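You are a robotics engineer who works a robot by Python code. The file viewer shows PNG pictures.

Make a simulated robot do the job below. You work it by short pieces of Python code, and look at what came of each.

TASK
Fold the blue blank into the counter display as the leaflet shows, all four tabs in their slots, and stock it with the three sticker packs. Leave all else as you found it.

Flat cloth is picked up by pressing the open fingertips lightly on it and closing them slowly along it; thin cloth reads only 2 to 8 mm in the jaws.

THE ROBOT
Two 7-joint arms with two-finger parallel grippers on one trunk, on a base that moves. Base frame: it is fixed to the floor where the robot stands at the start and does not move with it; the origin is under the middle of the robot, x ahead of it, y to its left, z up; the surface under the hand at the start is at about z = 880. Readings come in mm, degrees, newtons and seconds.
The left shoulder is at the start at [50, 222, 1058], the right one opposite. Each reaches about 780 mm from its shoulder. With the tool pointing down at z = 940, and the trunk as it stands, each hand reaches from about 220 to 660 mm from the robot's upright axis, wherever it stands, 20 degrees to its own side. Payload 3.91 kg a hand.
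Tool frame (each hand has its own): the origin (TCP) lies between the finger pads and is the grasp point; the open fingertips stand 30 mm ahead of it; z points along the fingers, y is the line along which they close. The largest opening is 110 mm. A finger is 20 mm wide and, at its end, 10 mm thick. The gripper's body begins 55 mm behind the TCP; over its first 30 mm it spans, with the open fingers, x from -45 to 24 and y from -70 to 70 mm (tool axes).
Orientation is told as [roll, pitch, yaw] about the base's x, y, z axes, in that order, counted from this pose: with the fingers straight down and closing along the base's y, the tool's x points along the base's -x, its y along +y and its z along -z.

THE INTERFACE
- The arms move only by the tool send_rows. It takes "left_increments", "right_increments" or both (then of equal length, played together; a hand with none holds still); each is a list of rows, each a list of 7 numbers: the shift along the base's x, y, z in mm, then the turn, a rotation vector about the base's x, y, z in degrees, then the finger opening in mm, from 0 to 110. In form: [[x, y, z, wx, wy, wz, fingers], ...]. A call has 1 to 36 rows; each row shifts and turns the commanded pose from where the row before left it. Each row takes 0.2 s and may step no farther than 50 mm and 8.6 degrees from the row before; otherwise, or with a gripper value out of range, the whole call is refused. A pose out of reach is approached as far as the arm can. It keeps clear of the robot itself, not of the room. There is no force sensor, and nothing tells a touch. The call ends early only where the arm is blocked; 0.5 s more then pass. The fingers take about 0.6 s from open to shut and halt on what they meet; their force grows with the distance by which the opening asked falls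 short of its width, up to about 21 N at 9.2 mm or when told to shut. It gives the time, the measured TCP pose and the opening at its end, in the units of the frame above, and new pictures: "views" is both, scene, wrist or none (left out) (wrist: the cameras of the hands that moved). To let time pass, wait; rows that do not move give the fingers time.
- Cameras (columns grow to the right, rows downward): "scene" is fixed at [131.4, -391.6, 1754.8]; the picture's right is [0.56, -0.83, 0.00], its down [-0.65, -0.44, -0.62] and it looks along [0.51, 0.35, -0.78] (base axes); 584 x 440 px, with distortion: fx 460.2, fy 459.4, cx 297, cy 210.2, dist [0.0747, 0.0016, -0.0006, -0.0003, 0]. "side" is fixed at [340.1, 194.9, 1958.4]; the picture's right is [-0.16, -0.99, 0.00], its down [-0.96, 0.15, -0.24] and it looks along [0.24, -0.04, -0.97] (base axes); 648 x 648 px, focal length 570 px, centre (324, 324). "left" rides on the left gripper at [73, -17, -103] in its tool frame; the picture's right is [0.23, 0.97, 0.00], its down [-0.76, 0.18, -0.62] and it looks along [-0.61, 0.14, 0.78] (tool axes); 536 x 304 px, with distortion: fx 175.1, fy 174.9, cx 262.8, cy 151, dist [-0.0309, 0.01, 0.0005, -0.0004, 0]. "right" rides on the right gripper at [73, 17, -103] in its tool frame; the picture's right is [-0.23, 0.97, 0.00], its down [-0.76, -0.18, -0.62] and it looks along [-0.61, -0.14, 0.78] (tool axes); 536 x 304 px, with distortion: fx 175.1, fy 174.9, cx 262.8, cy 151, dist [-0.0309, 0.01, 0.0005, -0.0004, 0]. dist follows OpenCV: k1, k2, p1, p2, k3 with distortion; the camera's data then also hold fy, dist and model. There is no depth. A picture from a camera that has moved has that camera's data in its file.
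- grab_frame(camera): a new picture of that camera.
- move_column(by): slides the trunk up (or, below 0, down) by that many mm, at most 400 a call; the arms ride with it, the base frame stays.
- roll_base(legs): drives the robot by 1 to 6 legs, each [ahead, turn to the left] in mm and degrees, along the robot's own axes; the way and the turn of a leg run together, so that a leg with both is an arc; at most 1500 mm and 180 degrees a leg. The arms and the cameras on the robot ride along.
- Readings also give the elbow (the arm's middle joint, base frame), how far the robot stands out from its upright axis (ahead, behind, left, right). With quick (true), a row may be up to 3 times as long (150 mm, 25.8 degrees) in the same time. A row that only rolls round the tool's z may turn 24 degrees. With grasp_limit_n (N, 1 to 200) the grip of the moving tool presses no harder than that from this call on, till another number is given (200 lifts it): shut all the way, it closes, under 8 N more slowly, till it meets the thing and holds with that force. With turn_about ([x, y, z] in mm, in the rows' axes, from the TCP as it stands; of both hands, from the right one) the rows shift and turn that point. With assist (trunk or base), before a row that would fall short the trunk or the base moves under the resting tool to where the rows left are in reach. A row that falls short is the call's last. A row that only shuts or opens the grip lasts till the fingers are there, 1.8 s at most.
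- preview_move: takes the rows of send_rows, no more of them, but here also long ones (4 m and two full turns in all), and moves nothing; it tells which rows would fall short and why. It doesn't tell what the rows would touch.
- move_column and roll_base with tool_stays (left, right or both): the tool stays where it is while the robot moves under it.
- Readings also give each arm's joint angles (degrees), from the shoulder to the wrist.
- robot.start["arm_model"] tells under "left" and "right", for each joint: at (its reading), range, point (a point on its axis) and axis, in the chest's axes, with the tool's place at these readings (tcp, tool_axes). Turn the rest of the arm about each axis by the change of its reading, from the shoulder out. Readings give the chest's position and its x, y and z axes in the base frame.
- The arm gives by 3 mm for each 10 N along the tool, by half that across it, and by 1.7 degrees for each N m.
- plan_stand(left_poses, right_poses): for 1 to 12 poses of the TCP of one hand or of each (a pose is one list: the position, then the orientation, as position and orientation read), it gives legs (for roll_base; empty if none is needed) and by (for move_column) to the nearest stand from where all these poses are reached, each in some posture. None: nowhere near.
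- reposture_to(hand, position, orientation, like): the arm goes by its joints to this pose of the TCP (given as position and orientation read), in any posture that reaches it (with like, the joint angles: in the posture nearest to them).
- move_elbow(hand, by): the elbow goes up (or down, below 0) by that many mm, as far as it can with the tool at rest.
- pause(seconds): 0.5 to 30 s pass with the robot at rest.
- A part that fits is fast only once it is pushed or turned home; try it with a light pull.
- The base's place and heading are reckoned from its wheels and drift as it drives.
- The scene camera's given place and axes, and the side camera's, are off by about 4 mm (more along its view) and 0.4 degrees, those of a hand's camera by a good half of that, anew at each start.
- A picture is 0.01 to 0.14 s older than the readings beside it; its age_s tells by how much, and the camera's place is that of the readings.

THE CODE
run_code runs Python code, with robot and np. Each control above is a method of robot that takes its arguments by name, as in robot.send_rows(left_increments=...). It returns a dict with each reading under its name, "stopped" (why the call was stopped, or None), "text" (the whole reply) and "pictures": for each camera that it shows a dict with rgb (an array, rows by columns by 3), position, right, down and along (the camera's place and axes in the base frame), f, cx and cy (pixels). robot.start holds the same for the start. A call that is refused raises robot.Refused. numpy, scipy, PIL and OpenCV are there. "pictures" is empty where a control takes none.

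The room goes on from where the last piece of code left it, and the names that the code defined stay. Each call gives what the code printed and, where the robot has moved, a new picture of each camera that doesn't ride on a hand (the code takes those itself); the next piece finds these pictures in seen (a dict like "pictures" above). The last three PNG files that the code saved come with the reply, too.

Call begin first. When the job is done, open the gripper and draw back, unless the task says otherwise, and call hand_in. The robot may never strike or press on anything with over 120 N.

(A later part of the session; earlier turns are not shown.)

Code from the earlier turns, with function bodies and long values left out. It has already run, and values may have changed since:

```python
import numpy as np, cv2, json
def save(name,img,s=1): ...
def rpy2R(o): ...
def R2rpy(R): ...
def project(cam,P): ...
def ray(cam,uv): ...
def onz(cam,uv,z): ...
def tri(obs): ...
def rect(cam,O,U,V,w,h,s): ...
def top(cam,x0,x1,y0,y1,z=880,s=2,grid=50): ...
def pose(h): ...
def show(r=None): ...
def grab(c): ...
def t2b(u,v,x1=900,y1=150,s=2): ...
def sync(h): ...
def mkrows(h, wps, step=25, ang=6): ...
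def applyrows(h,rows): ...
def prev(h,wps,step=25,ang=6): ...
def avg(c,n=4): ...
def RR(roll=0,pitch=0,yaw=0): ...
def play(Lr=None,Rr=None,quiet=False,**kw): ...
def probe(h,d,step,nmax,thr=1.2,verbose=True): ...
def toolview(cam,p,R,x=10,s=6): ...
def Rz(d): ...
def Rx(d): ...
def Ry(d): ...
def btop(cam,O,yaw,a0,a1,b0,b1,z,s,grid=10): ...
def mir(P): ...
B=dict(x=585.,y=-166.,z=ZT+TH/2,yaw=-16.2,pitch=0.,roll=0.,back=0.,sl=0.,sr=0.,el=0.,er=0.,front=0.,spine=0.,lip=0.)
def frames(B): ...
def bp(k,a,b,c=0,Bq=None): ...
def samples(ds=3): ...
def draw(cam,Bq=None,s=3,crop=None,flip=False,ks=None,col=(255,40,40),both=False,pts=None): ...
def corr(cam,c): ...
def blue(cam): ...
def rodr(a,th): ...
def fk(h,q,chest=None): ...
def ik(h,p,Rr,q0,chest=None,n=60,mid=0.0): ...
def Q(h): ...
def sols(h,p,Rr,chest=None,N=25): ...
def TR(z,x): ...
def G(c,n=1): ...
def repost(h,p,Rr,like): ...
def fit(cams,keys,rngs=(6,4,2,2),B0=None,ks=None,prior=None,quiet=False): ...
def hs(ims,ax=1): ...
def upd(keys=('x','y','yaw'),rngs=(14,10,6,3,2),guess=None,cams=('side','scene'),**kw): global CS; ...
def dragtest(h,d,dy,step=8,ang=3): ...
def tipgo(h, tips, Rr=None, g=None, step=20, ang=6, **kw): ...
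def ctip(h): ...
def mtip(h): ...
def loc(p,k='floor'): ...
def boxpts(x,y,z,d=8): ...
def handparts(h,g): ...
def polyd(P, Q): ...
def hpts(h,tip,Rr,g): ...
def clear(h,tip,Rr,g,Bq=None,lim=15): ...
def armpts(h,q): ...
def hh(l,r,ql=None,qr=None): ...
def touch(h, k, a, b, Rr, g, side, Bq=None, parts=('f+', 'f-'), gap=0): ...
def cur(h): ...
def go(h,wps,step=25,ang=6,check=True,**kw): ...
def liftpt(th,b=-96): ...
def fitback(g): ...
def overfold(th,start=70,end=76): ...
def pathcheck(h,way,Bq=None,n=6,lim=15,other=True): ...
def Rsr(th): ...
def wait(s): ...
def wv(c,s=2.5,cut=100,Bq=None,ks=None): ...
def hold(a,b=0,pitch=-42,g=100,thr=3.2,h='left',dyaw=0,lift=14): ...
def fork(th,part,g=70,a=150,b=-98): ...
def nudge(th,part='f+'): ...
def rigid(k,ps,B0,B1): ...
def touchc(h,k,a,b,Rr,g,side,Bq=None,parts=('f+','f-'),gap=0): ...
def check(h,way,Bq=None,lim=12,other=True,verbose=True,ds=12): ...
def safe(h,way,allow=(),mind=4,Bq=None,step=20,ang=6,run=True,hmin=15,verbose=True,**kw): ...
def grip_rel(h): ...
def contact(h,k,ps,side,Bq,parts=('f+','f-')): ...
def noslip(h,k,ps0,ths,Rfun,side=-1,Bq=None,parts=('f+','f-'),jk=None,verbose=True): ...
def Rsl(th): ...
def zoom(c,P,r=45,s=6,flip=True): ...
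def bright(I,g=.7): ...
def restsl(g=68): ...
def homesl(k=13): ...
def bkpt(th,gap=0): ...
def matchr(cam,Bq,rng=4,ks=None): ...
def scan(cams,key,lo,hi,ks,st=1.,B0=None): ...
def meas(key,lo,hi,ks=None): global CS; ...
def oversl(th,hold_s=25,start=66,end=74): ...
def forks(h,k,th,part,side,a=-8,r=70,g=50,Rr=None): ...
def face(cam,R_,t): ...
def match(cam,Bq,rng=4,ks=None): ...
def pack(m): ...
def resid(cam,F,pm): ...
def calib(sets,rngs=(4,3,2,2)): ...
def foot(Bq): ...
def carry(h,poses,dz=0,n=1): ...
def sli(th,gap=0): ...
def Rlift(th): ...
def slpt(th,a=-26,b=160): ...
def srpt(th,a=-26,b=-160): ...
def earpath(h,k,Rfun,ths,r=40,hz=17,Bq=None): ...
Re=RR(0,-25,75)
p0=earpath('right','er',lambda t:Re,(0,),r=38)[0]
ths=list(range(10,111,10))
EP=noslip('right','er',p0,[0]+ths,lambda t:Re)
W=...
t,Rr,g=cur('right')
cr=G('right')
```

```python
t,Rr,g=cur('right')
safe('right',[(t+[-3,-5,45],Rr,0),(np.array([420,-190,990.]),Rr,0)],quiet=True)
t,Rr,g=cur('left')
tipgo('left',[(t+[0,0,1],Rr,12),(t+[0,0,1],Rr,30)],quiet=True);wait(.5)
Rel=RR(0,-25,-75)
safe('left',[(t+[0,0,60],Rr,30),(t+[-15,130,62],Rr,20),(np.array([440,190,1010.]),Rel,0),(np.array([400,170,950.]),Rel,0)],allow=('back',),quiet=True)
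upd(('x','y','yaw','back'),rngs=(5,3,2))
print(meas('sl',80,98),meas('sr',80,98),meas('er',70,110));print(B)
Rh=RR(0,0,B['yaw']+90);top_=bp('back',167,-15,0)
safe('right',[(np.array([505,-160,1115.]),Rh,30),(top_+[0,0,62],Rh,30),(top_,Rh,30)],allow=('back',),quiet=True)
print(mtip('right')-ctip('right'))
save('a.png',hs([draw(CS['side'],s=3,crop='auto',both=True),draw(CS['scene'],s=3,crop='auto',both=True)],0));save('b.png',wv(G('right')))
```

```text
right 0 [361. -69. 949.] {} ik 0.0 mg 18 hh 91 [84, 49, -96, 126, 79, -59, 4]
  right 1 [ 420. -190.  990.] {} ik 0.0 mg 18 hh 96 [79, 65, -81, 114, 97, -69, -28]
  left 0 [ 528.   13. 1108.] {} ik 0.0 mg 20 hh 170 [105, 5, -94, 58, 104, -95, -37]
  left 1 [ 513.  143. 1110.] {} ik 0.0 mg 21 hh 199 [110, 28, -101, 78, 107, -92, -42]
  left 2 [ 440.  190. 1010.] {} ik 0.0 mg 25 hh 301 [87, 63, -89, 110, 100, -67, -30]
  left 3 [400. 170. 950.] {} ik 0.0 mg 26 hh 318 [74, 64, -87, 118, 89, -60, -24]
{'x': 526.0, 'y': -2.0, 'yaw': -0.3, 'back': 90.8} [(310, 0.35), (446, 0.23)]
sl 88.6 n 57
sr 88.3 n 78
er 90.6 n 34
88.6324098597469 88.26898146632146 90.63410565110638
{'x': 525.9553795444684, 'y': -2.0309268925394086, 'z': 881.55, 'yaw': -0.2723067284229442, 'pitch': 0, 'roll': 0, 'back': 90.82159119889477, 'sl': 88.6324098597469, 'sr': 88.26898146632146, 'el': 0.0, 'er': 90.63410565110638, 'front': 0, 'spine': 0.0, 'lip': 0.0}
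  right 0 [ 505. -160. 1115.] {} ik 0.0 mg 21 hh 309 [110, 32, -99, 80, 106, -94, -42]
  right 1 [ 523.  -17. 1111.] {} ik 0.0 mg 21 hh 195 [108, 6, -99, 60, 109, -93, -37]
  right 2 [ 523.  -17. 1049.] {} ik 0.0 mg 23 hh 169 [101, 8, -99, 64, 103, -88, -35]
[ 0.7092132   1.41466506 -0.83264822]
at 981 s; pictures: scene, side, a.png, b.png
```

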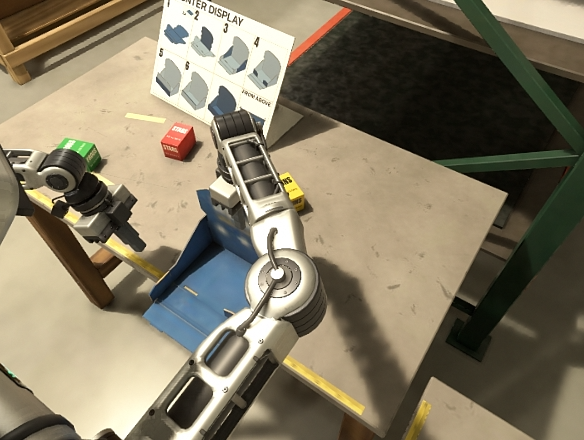

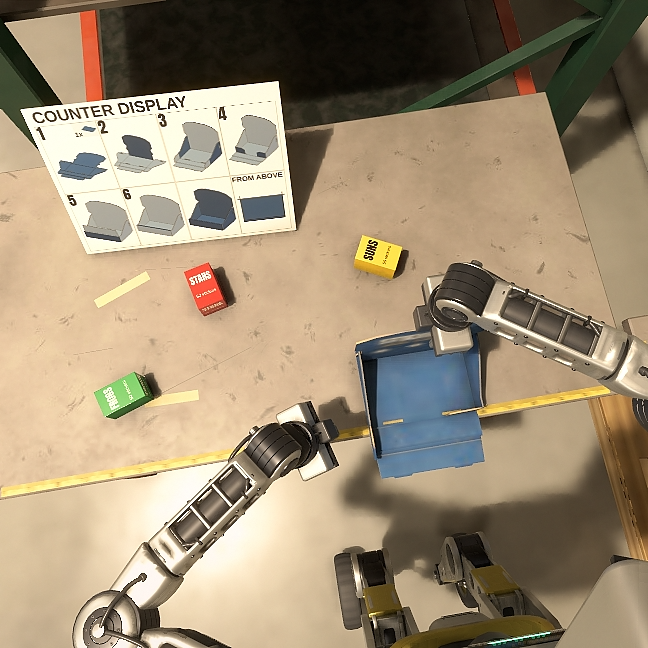

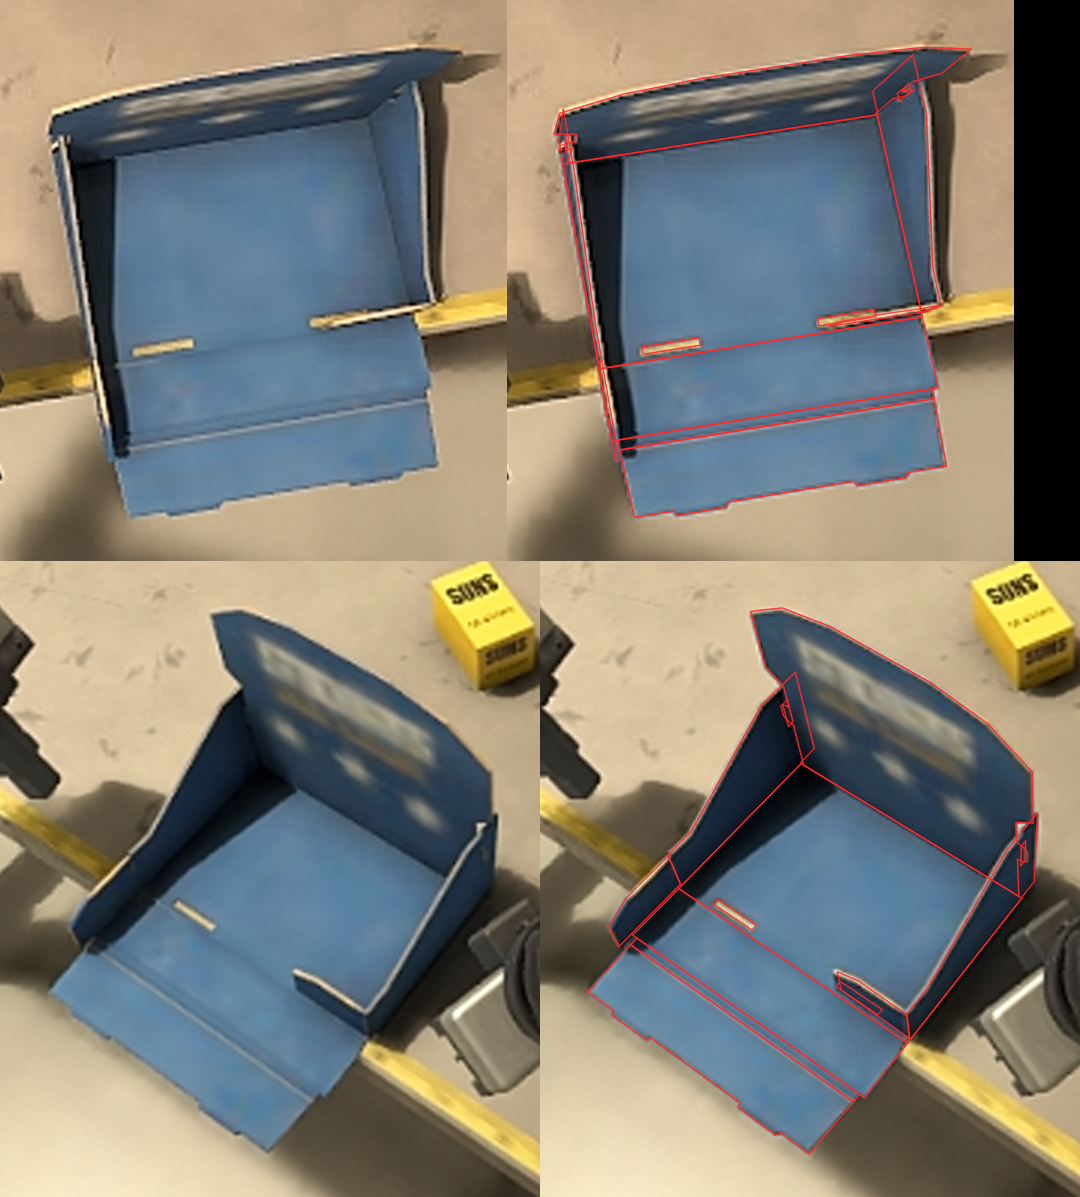

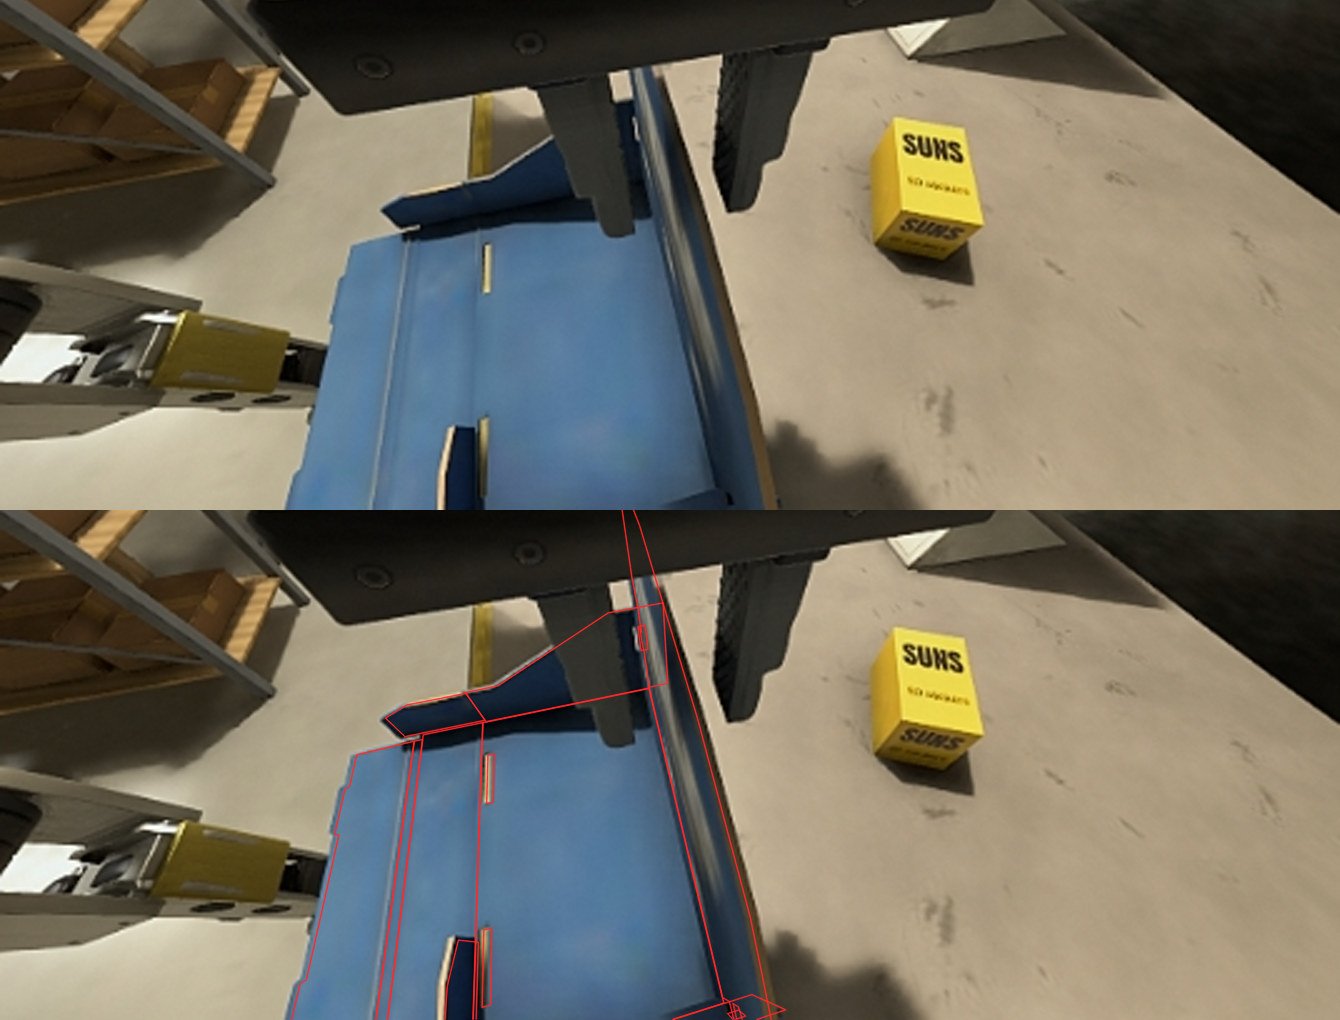

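```python
t,Rr,g=cur('right')
tipgo('right',[(t,Rr,14),(t,Rr,7),(t,Rr,0)],quiet=True);wait(.8)
tipgo('right',[(t-[0,0,.7],Rr,0)],quiet=True)
p0=earpath('left','el',lambda t:Rel,(0,),r=38)[0]
EP=noslip('left','el',p0,[0,10,20,30,40,50,60],lambda t:Rel,verbose=False)
W=[earpath('left','el',lambda t:Rel,(th,),r=r)[0] for th,r in ((68,27),(76,31),(84,35),(92,38),(100,40),(106,40),(111,40))]
safe('left',[(p0[0]+[0,25,8],Rel,0),(p0[0]+[0,5,0],Rel,0)],quiet=True)
safe('left',EP+W,allow=('el',),run=False,verbose=False)
tipgo('left',EP+W,step=6,quiet=True)
print(mtip('left')-ctip('left'))
B['el']=110
upd(('x','y','yaw'),rngs=(4,3,2),ks=['floor','front','lip','spine'])
print(meas('el',90,125))
cr=G('left');save('b.png',wv(cr));save('a.png',hs([draw(CS['side'],s=3,crop='auto',both=True),draw(CS['scene'],s=3,crop='auto',both=True)],0))
```

```text
left 0 [361. 139. 906.] {} ik 0.0 mg 20 hh 169 [60, 61, -81, 124, 74, -59, -14]
  left 1 [361. 119. 898.] {'f+:el': 7.8, 'f-:el': 5.1} ik 0.0 mg 20 hh 155 [59, 57, -81, 123, 71, -60, -10]
[-2.58982536 -0.4735923   1.05105387]
{'x': 526.6, 'y': -1.2, 'yaw': -0.3} [(129, 0.25), (69, 0.14)]
el 101.5 n 5
101.45872599869028
at 990 s; pictures: scene, side, b.png, a.png
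```

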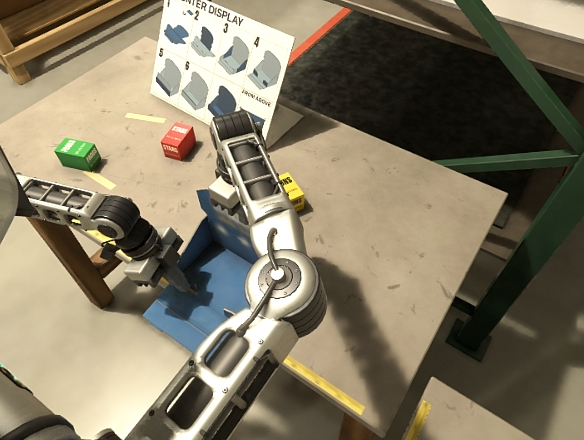

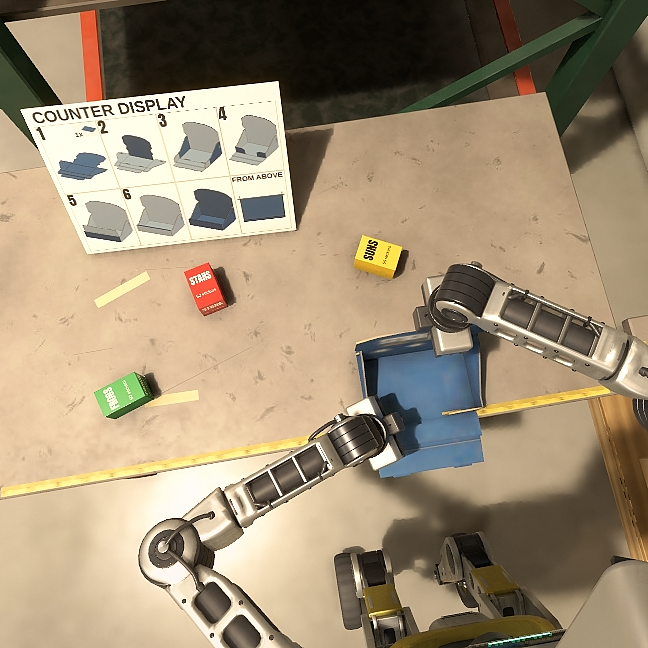

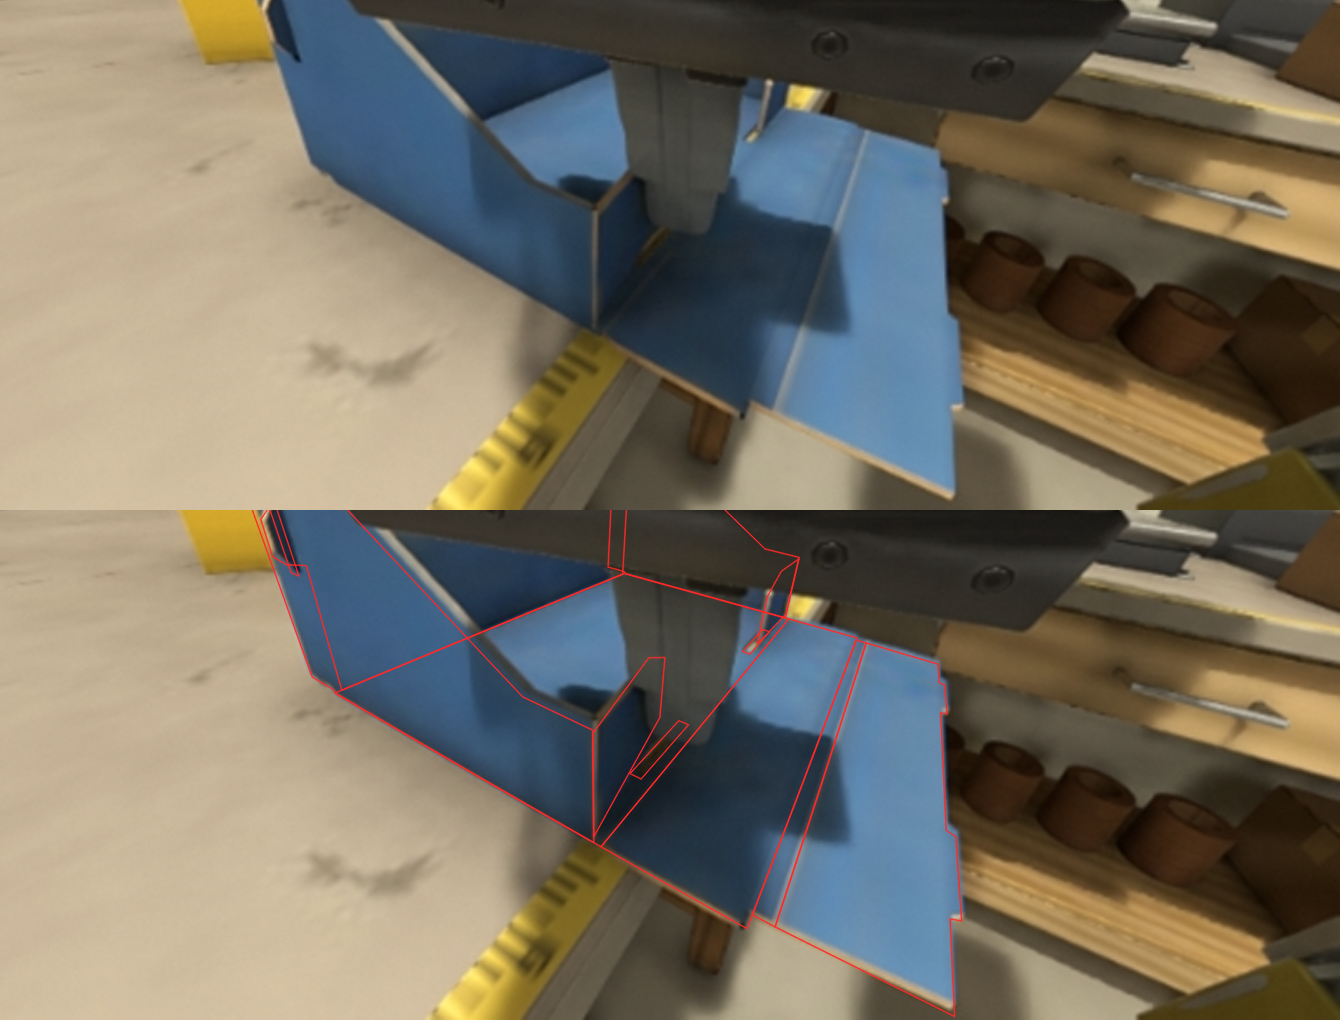

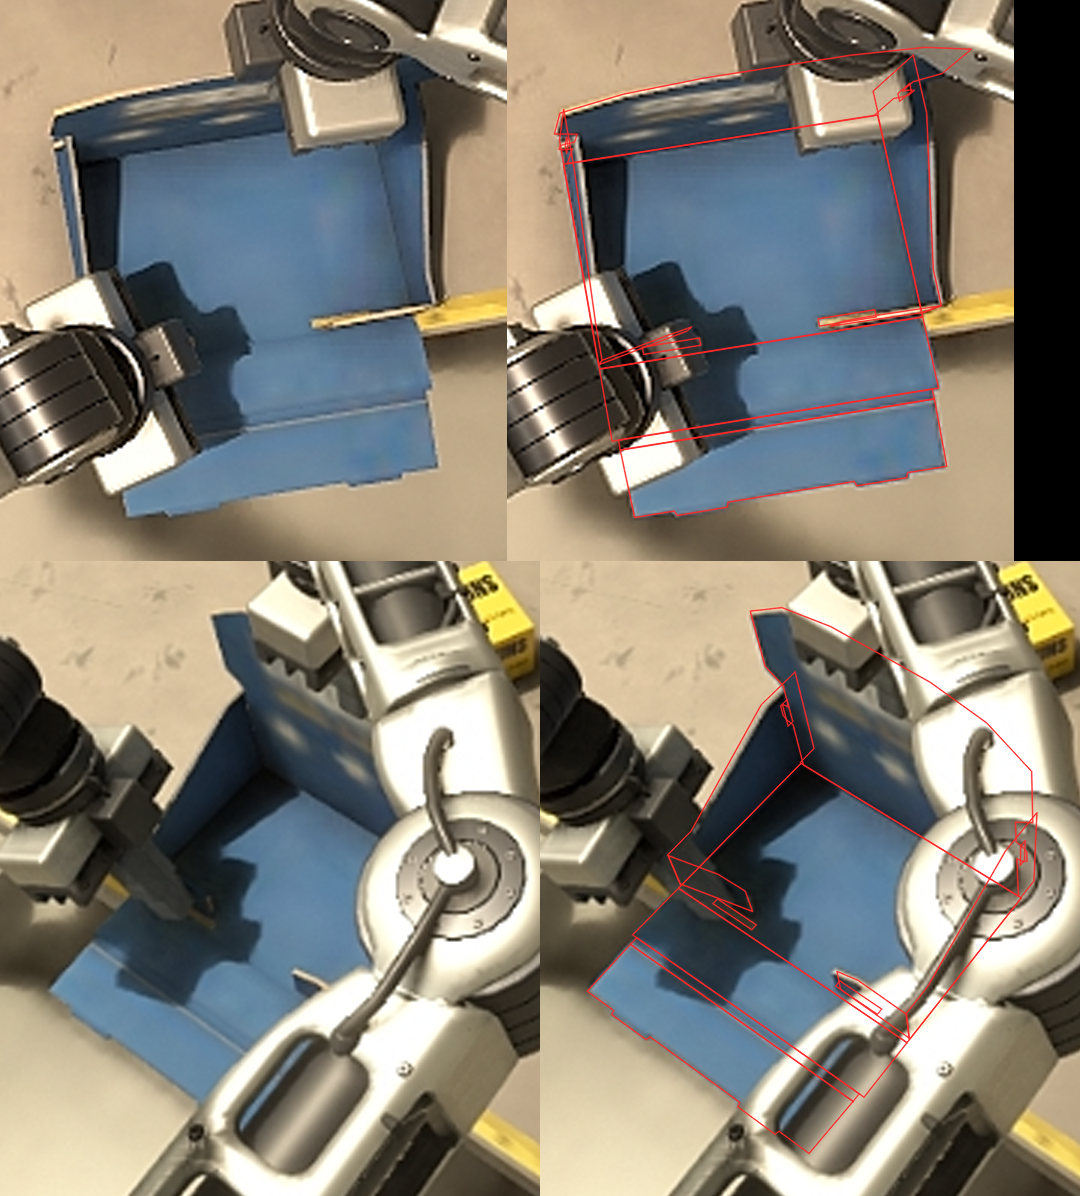

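```python
t,Rr,g=cur('left');print(np.round(loc(mtip('left')),1))
tipgo('left',[(t+[5.5,0,0],Rr,0)],step=3,quiet=True);print(np.round(loc(mtip('left')),1))
print(meas('el',95,125))
save('c.png',wv(G('left')))
wait(28)
t,Rr,g=cur('left')
tipgo('left',[(t+[-8,0,0],Rr,0),(t+[-18,2,0],Rr,0),(t+[-35,5,5],Rr,0)],step=4,quiet=True)
wait(2)
upd(('x','y','yaw'),rngs=(4,3,2),ks=['floor','front','lip','spine'])
print(meas('el',60,110))
cr=G('left');save('b.png',wv(cr));save('a.png',draw(CS['side'],s=3,crop='auto',both=True))
```

```text
[-132.4   57.6   19.1]
[-126.3   56.4   20.9]
el 108.3 n 6
108.2765457727642
{'x': 526.4, 'y': -2.0, 'yaw': -0.8} [(100, 0.27), (66, 0.11)]
el 82.5 n 10
82.51014093751014
at 1023 s; pictures: scene, side, c.png, b.png, a.png
```

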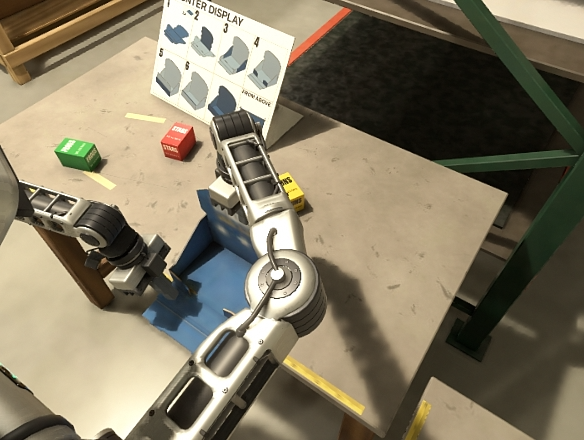

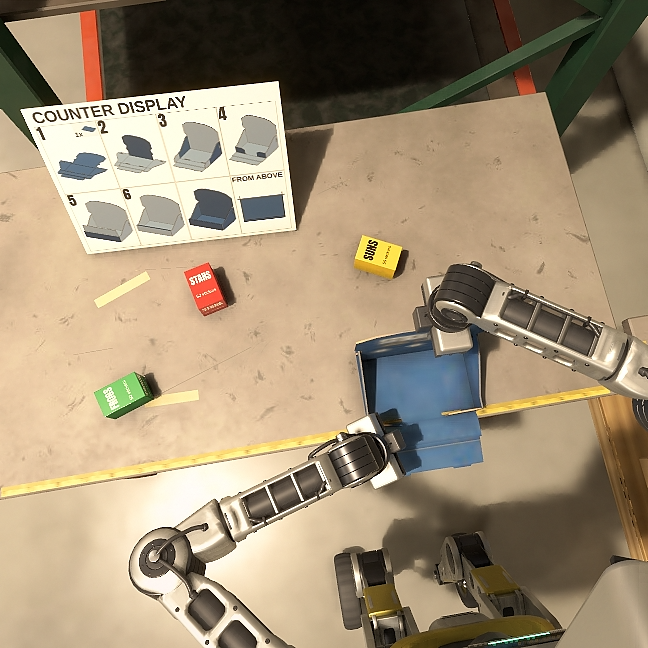

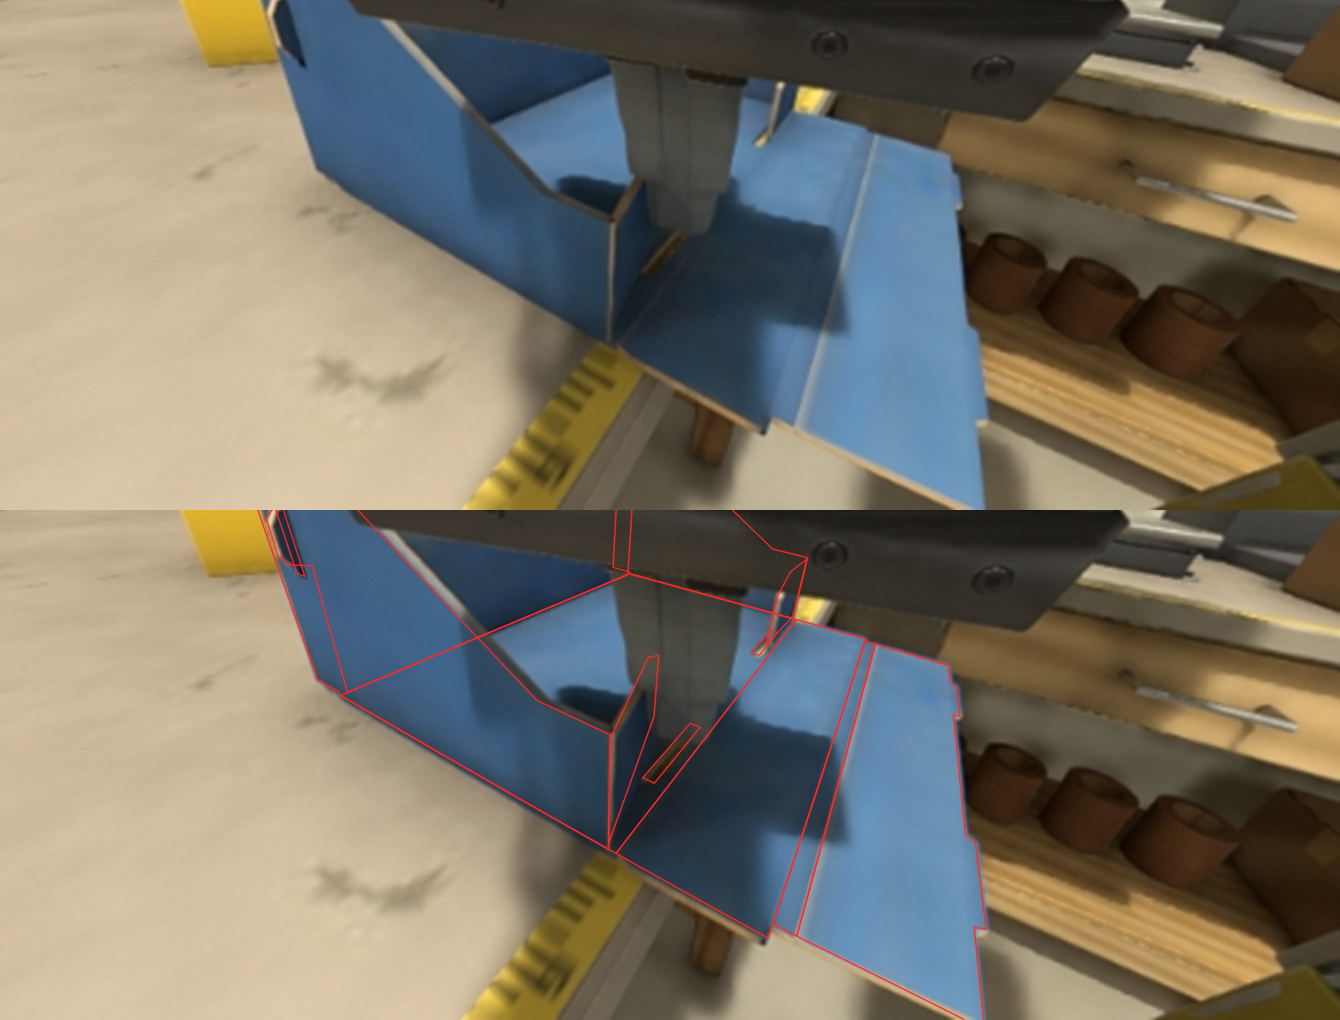

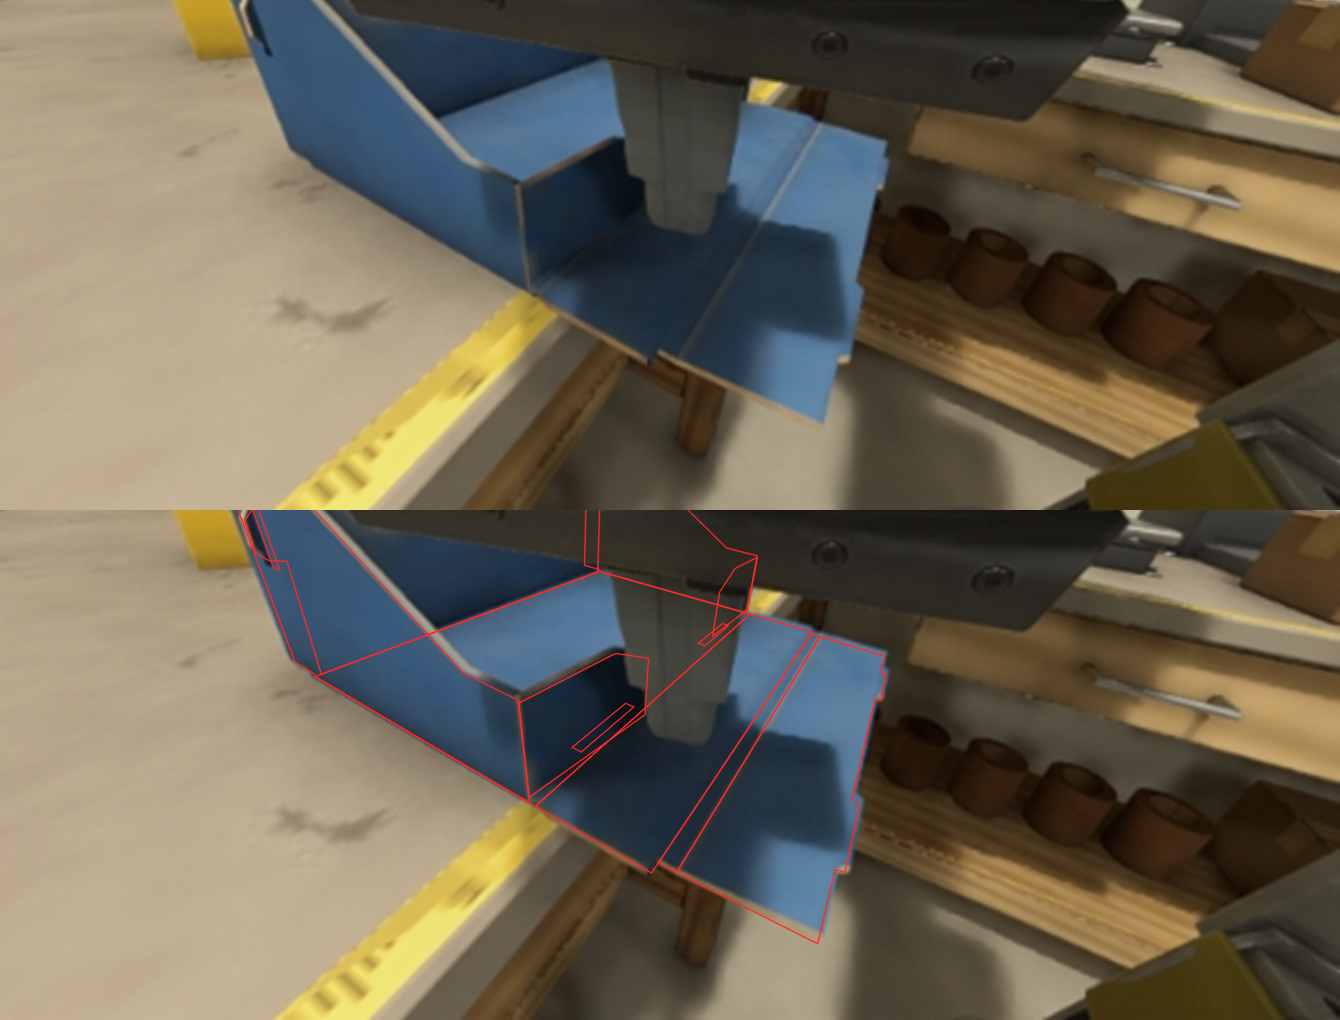

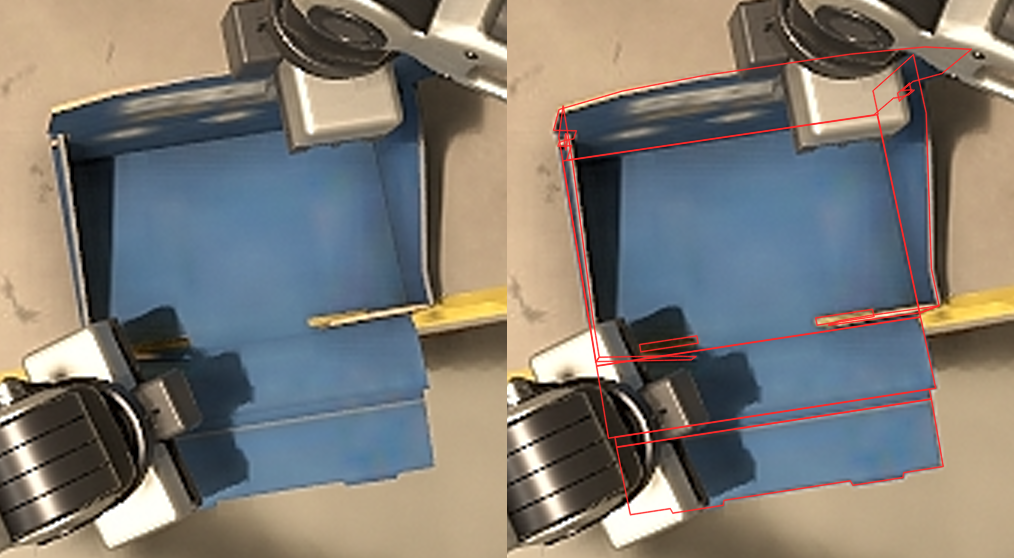

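```python
tE=t.copy()
tipgo('left',[(tE+[-18,2,0],Rr,0),(tE+[-6,0,0],Rr,0),(tE+[4.5,0,0],Rr,0)],step=5,quiet=True);print(np.round(loc(mtip('left')),1))
print(meas('el',100,128))
wait(28)
tipgo('left',[(tE+[-6,0,0],Rr,0),(tE+[-16,2,0],Rr,0),(tE+[-35,5,5],Rr,0)],step=4,quiet=True)
wait(1)
t,Rr,g=cur('left')
safe('left',[(t+[-3,5,40],Rr,0),(np.array([385,150,960.]),Rr,0)],quiet=True)
upd(('x','y','yaw'),rngs=(4,3,2),ks=['floor','front','lip','spine'])
print(meas('el',60,110),meas('sl',80,98))
cr=G('left');save('b.png',wv(cr));save('a.png',draw(CS['side'],s=3,crop='auto',both=True))
```

```text
[-122.    57.    19.3]
el 127.9 n 1
127.88974053694145
  left 0 [365.  68. 945.] {} ik 0.0 mg 19 hh 91 [66, 48, -80, 125, 73, -67, 0]
  left 1 [385. 150. 960.] {} ik 0.0 mg 19 hh 99 [67, 62, -76, 122, 85, -66, -18]
{'x': 526.5, 'y': -1.9, 'yaw': -1.0} [(146, 0.26), (80, 0.11)]
el 98.4 n 23
sl 85.3 n 10
98.40101793896129 85.32370474743716
at 1059 s; pictures: scene, side, b.png, a.png
```

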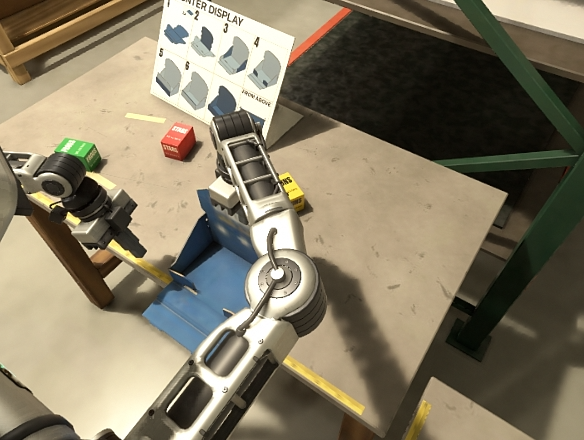

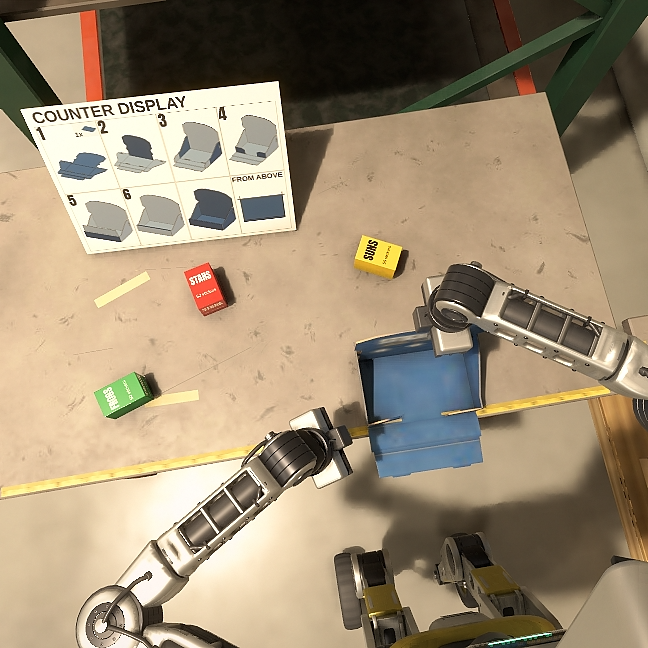

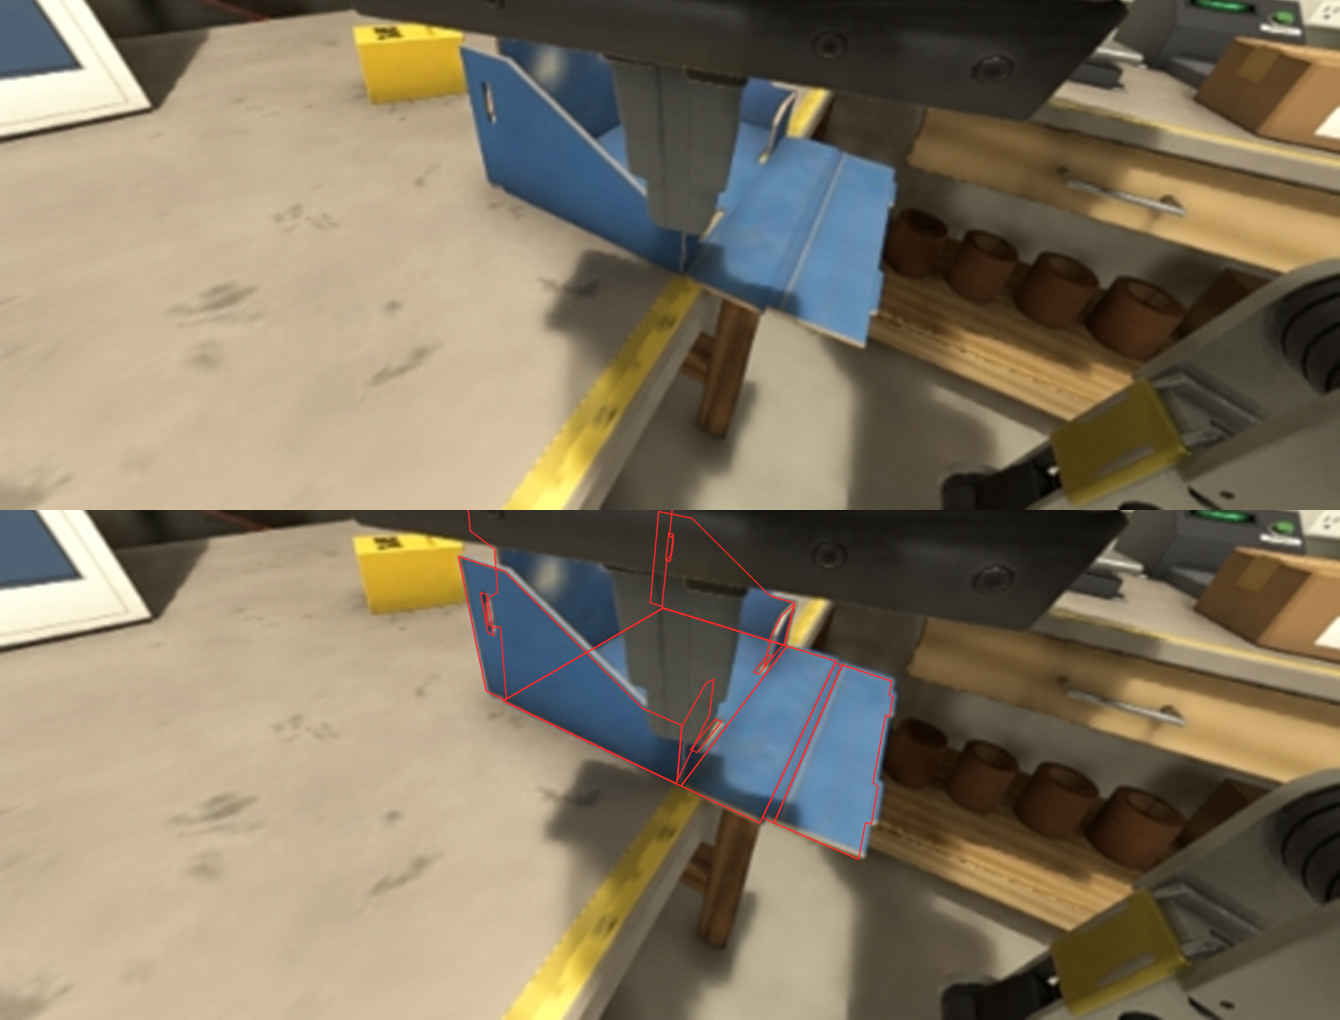

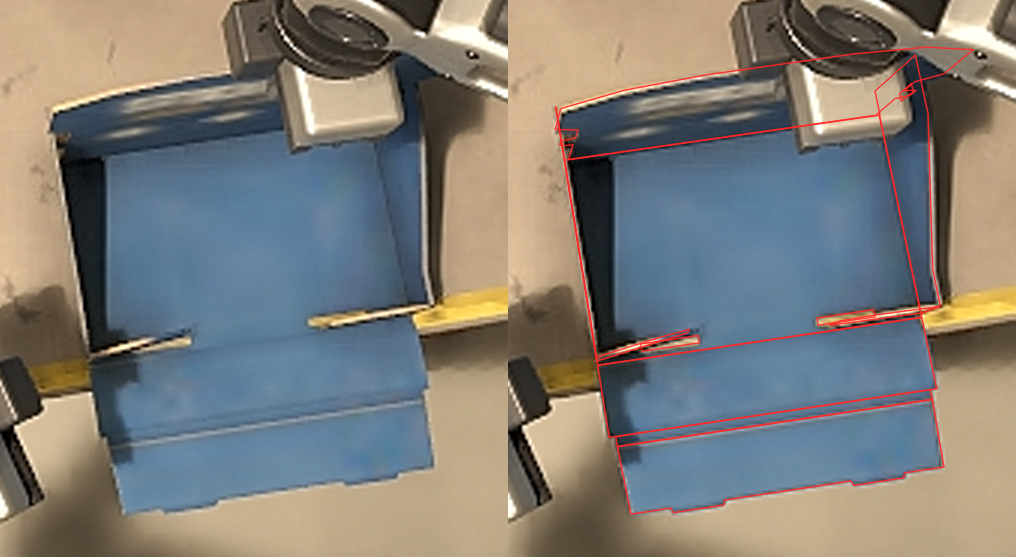

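```python
p=slpt(82)
safe('left',[(np.array([470,170,960.]),p[1],0),(p[0]+[0,10,2],p[1],0),p],allow=('sl',),step=15,quiet=True)
for th in (85,88,91,93.5):
    tipgo('left',[slpt(th)],step=5,quiet=True)
print(np.round(mtip('left')-ctip('left'),1));wait(3)
t,Rr,g=cur('left');B['sl']=89
safe('left',[(t+[0,12,3],Rr,0),(t+[-10,30,20],Rr,0),(np.array([435,130,965.]),Rel,0)],allow=('sl',),step=15,quiet=True)
upd(('x','y','yaw'),rngs=(4,3,2),ks=['floor','front','lip','spine'])
print(meas('sl',80,98),meas('el',80,110))
def earin(h,k,th,Rr,r=42,hz=17):
    sg=1 if k=='el' else -1
    return (touch(h,k,-127.5-r,sg*(102+hz),Rr,0,1,{**B,k:th}),Rr,0)
p=earin('left','el',106,Rel)
safe('left',[(p[0]+[5,15,55],Rel,0),(p[0]+[2,0,0],Rel,0)],quiet=True)
cr=G('left');save('b.png',wv(cr))
print(np.round(mtip('left')-ctip('left'),1))
```

```text
left 0 [470. 170. 960.] {} ik 0.0 mg 25 hh 155 [55, 57, -63, 91, 115, -63, -68]
  left 1 [512. 127. 933.] {} ik 0.0 mg 50 hh 166 [54, 43, -59, 79, 108, -65, -68]
  left 2 [512. 117. 931.] {'f+:back': 6.5, 'f+:sl': 4.4, 'f-:sl': 3.5} ik 0.0 mg 50 hh 159 [53, 42, -58, 79, 105, -65, -66]
[-2.3  1.7  1.4]
  left 0 [512. 118. 935.] {'f+:back': 4.3, 'f+:sl': 2.4, 'f-:sl': 1.6} ik 0.0 mg 52 hh 153 [58, 44, -67, 80, 111, -61, -67]
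  left 1 [502. 136. 952.] {} ik 0.0 mg 51 hh 160 [57, 48, -63, 83, 111, -64, -66]
  left 2 [435. 130. 965.] {} ik 0.0 mg 33 hh 119 [66, 52, -72, 111, 85, -70, -20]
{'x': 526.3, 'y': -1.6, 'yaw': -0.6} [(147, 0.28), (81, 0.17)]
sl 89.5 n 25
el 97.7 n 25
89.49671461529623 97.66310009490267
  left 0 [430.  80. 954.] {} ik 0.0 mg 33 hh 82 [72, 45, -81, 110, 82, -66, -12]
  left 1 [427.  65. 899.] {'f+:sl': 6.2, 'f-:el': 5.1} ik 0.0 mg 34 hh 84 [65, 42, -83, 107, 74, -61, -12]
[-1.  -2.  -0.1]
at 1070 s; pictures: scene, side, b.png
```

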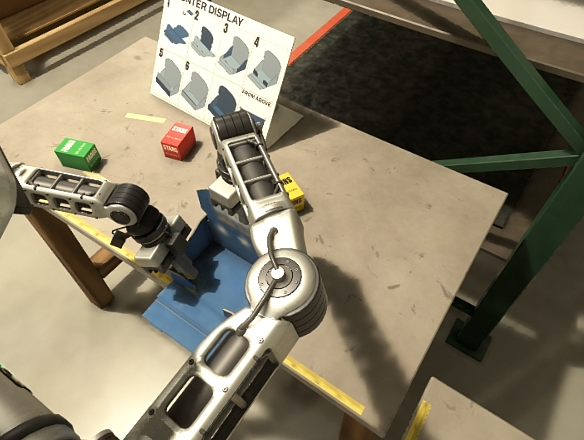

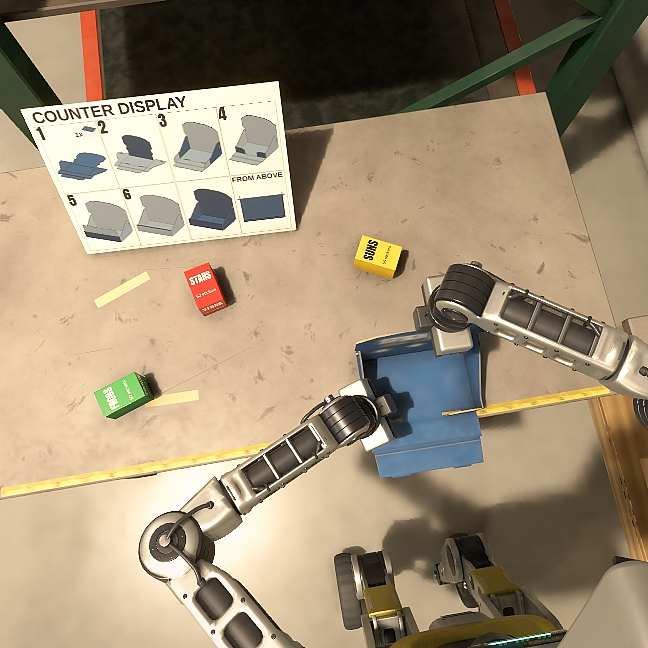

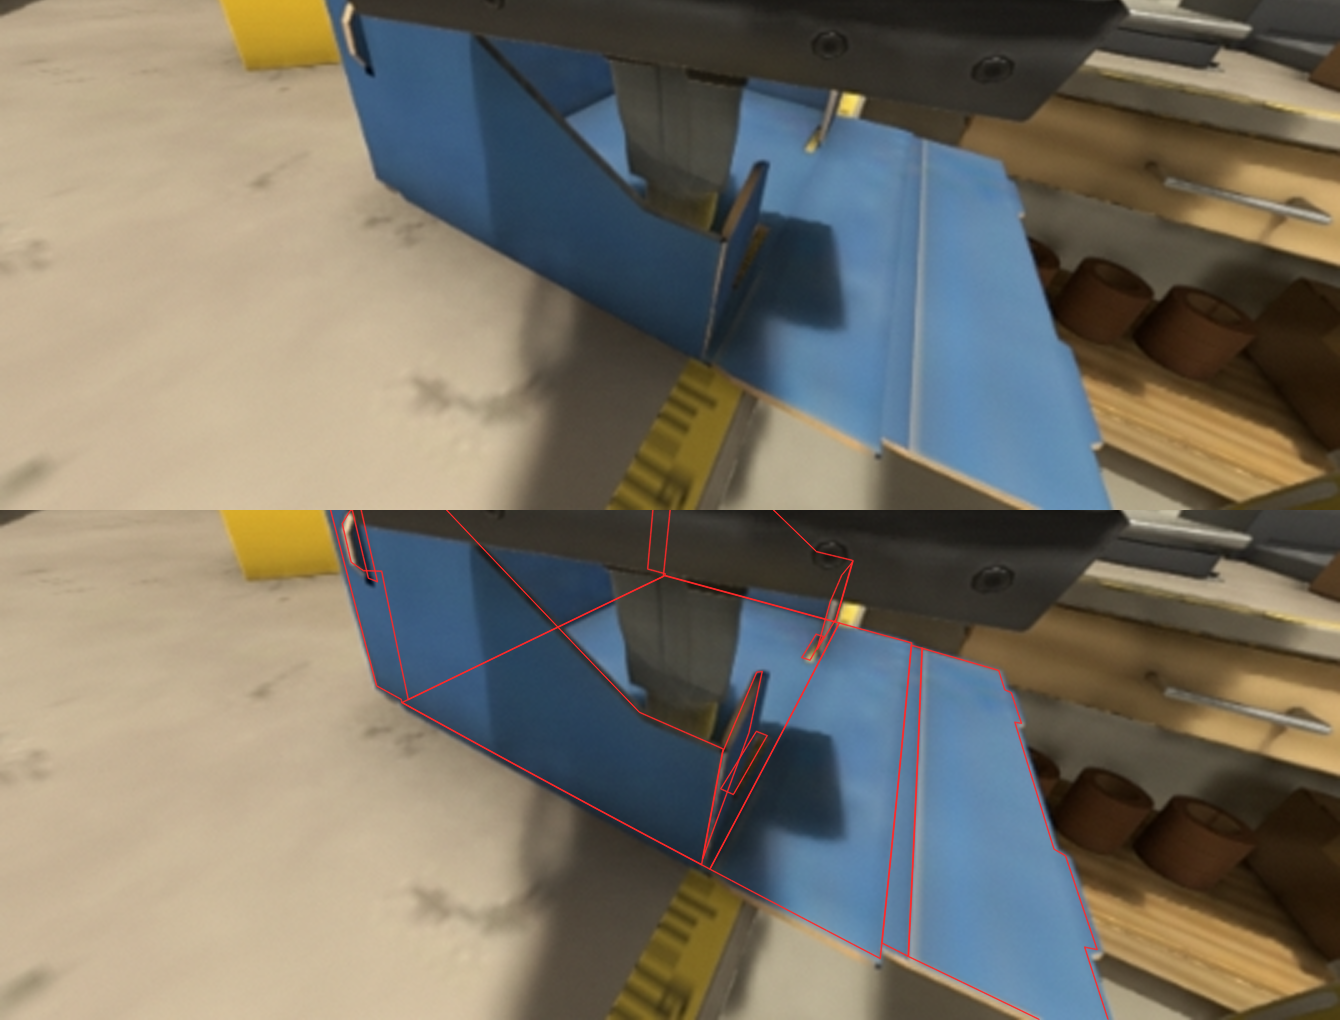

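```python
e=mtip('left')-ctip('left');e[1:]=0
W=[earin('left','el',th,Rel) for th in (98,94,90.5)]
tipgo('left',[(w[0]-e,w[1],0) for w in W],step=3,quiet=True);print(mtip('left')-W[-1][0])
wait(1)
t,Rr,g=cur('left')
tipgo('left',[(t+[8,0,0],Rr,0)],step=4,quiet=True)
B['el']=90
cr=G('left');save('b.png',wv(cr));save('a.png',zoom(cr,bp('el',-160,120,0),r=45,s=9))
print(meas('el',80,105))
```

```text
[-1.20011173 -0.5580492   1.77235714]
el 87.9 n 11
87.949675561566
at 1073 s; pictures: scene, side, b.png, a.png
```

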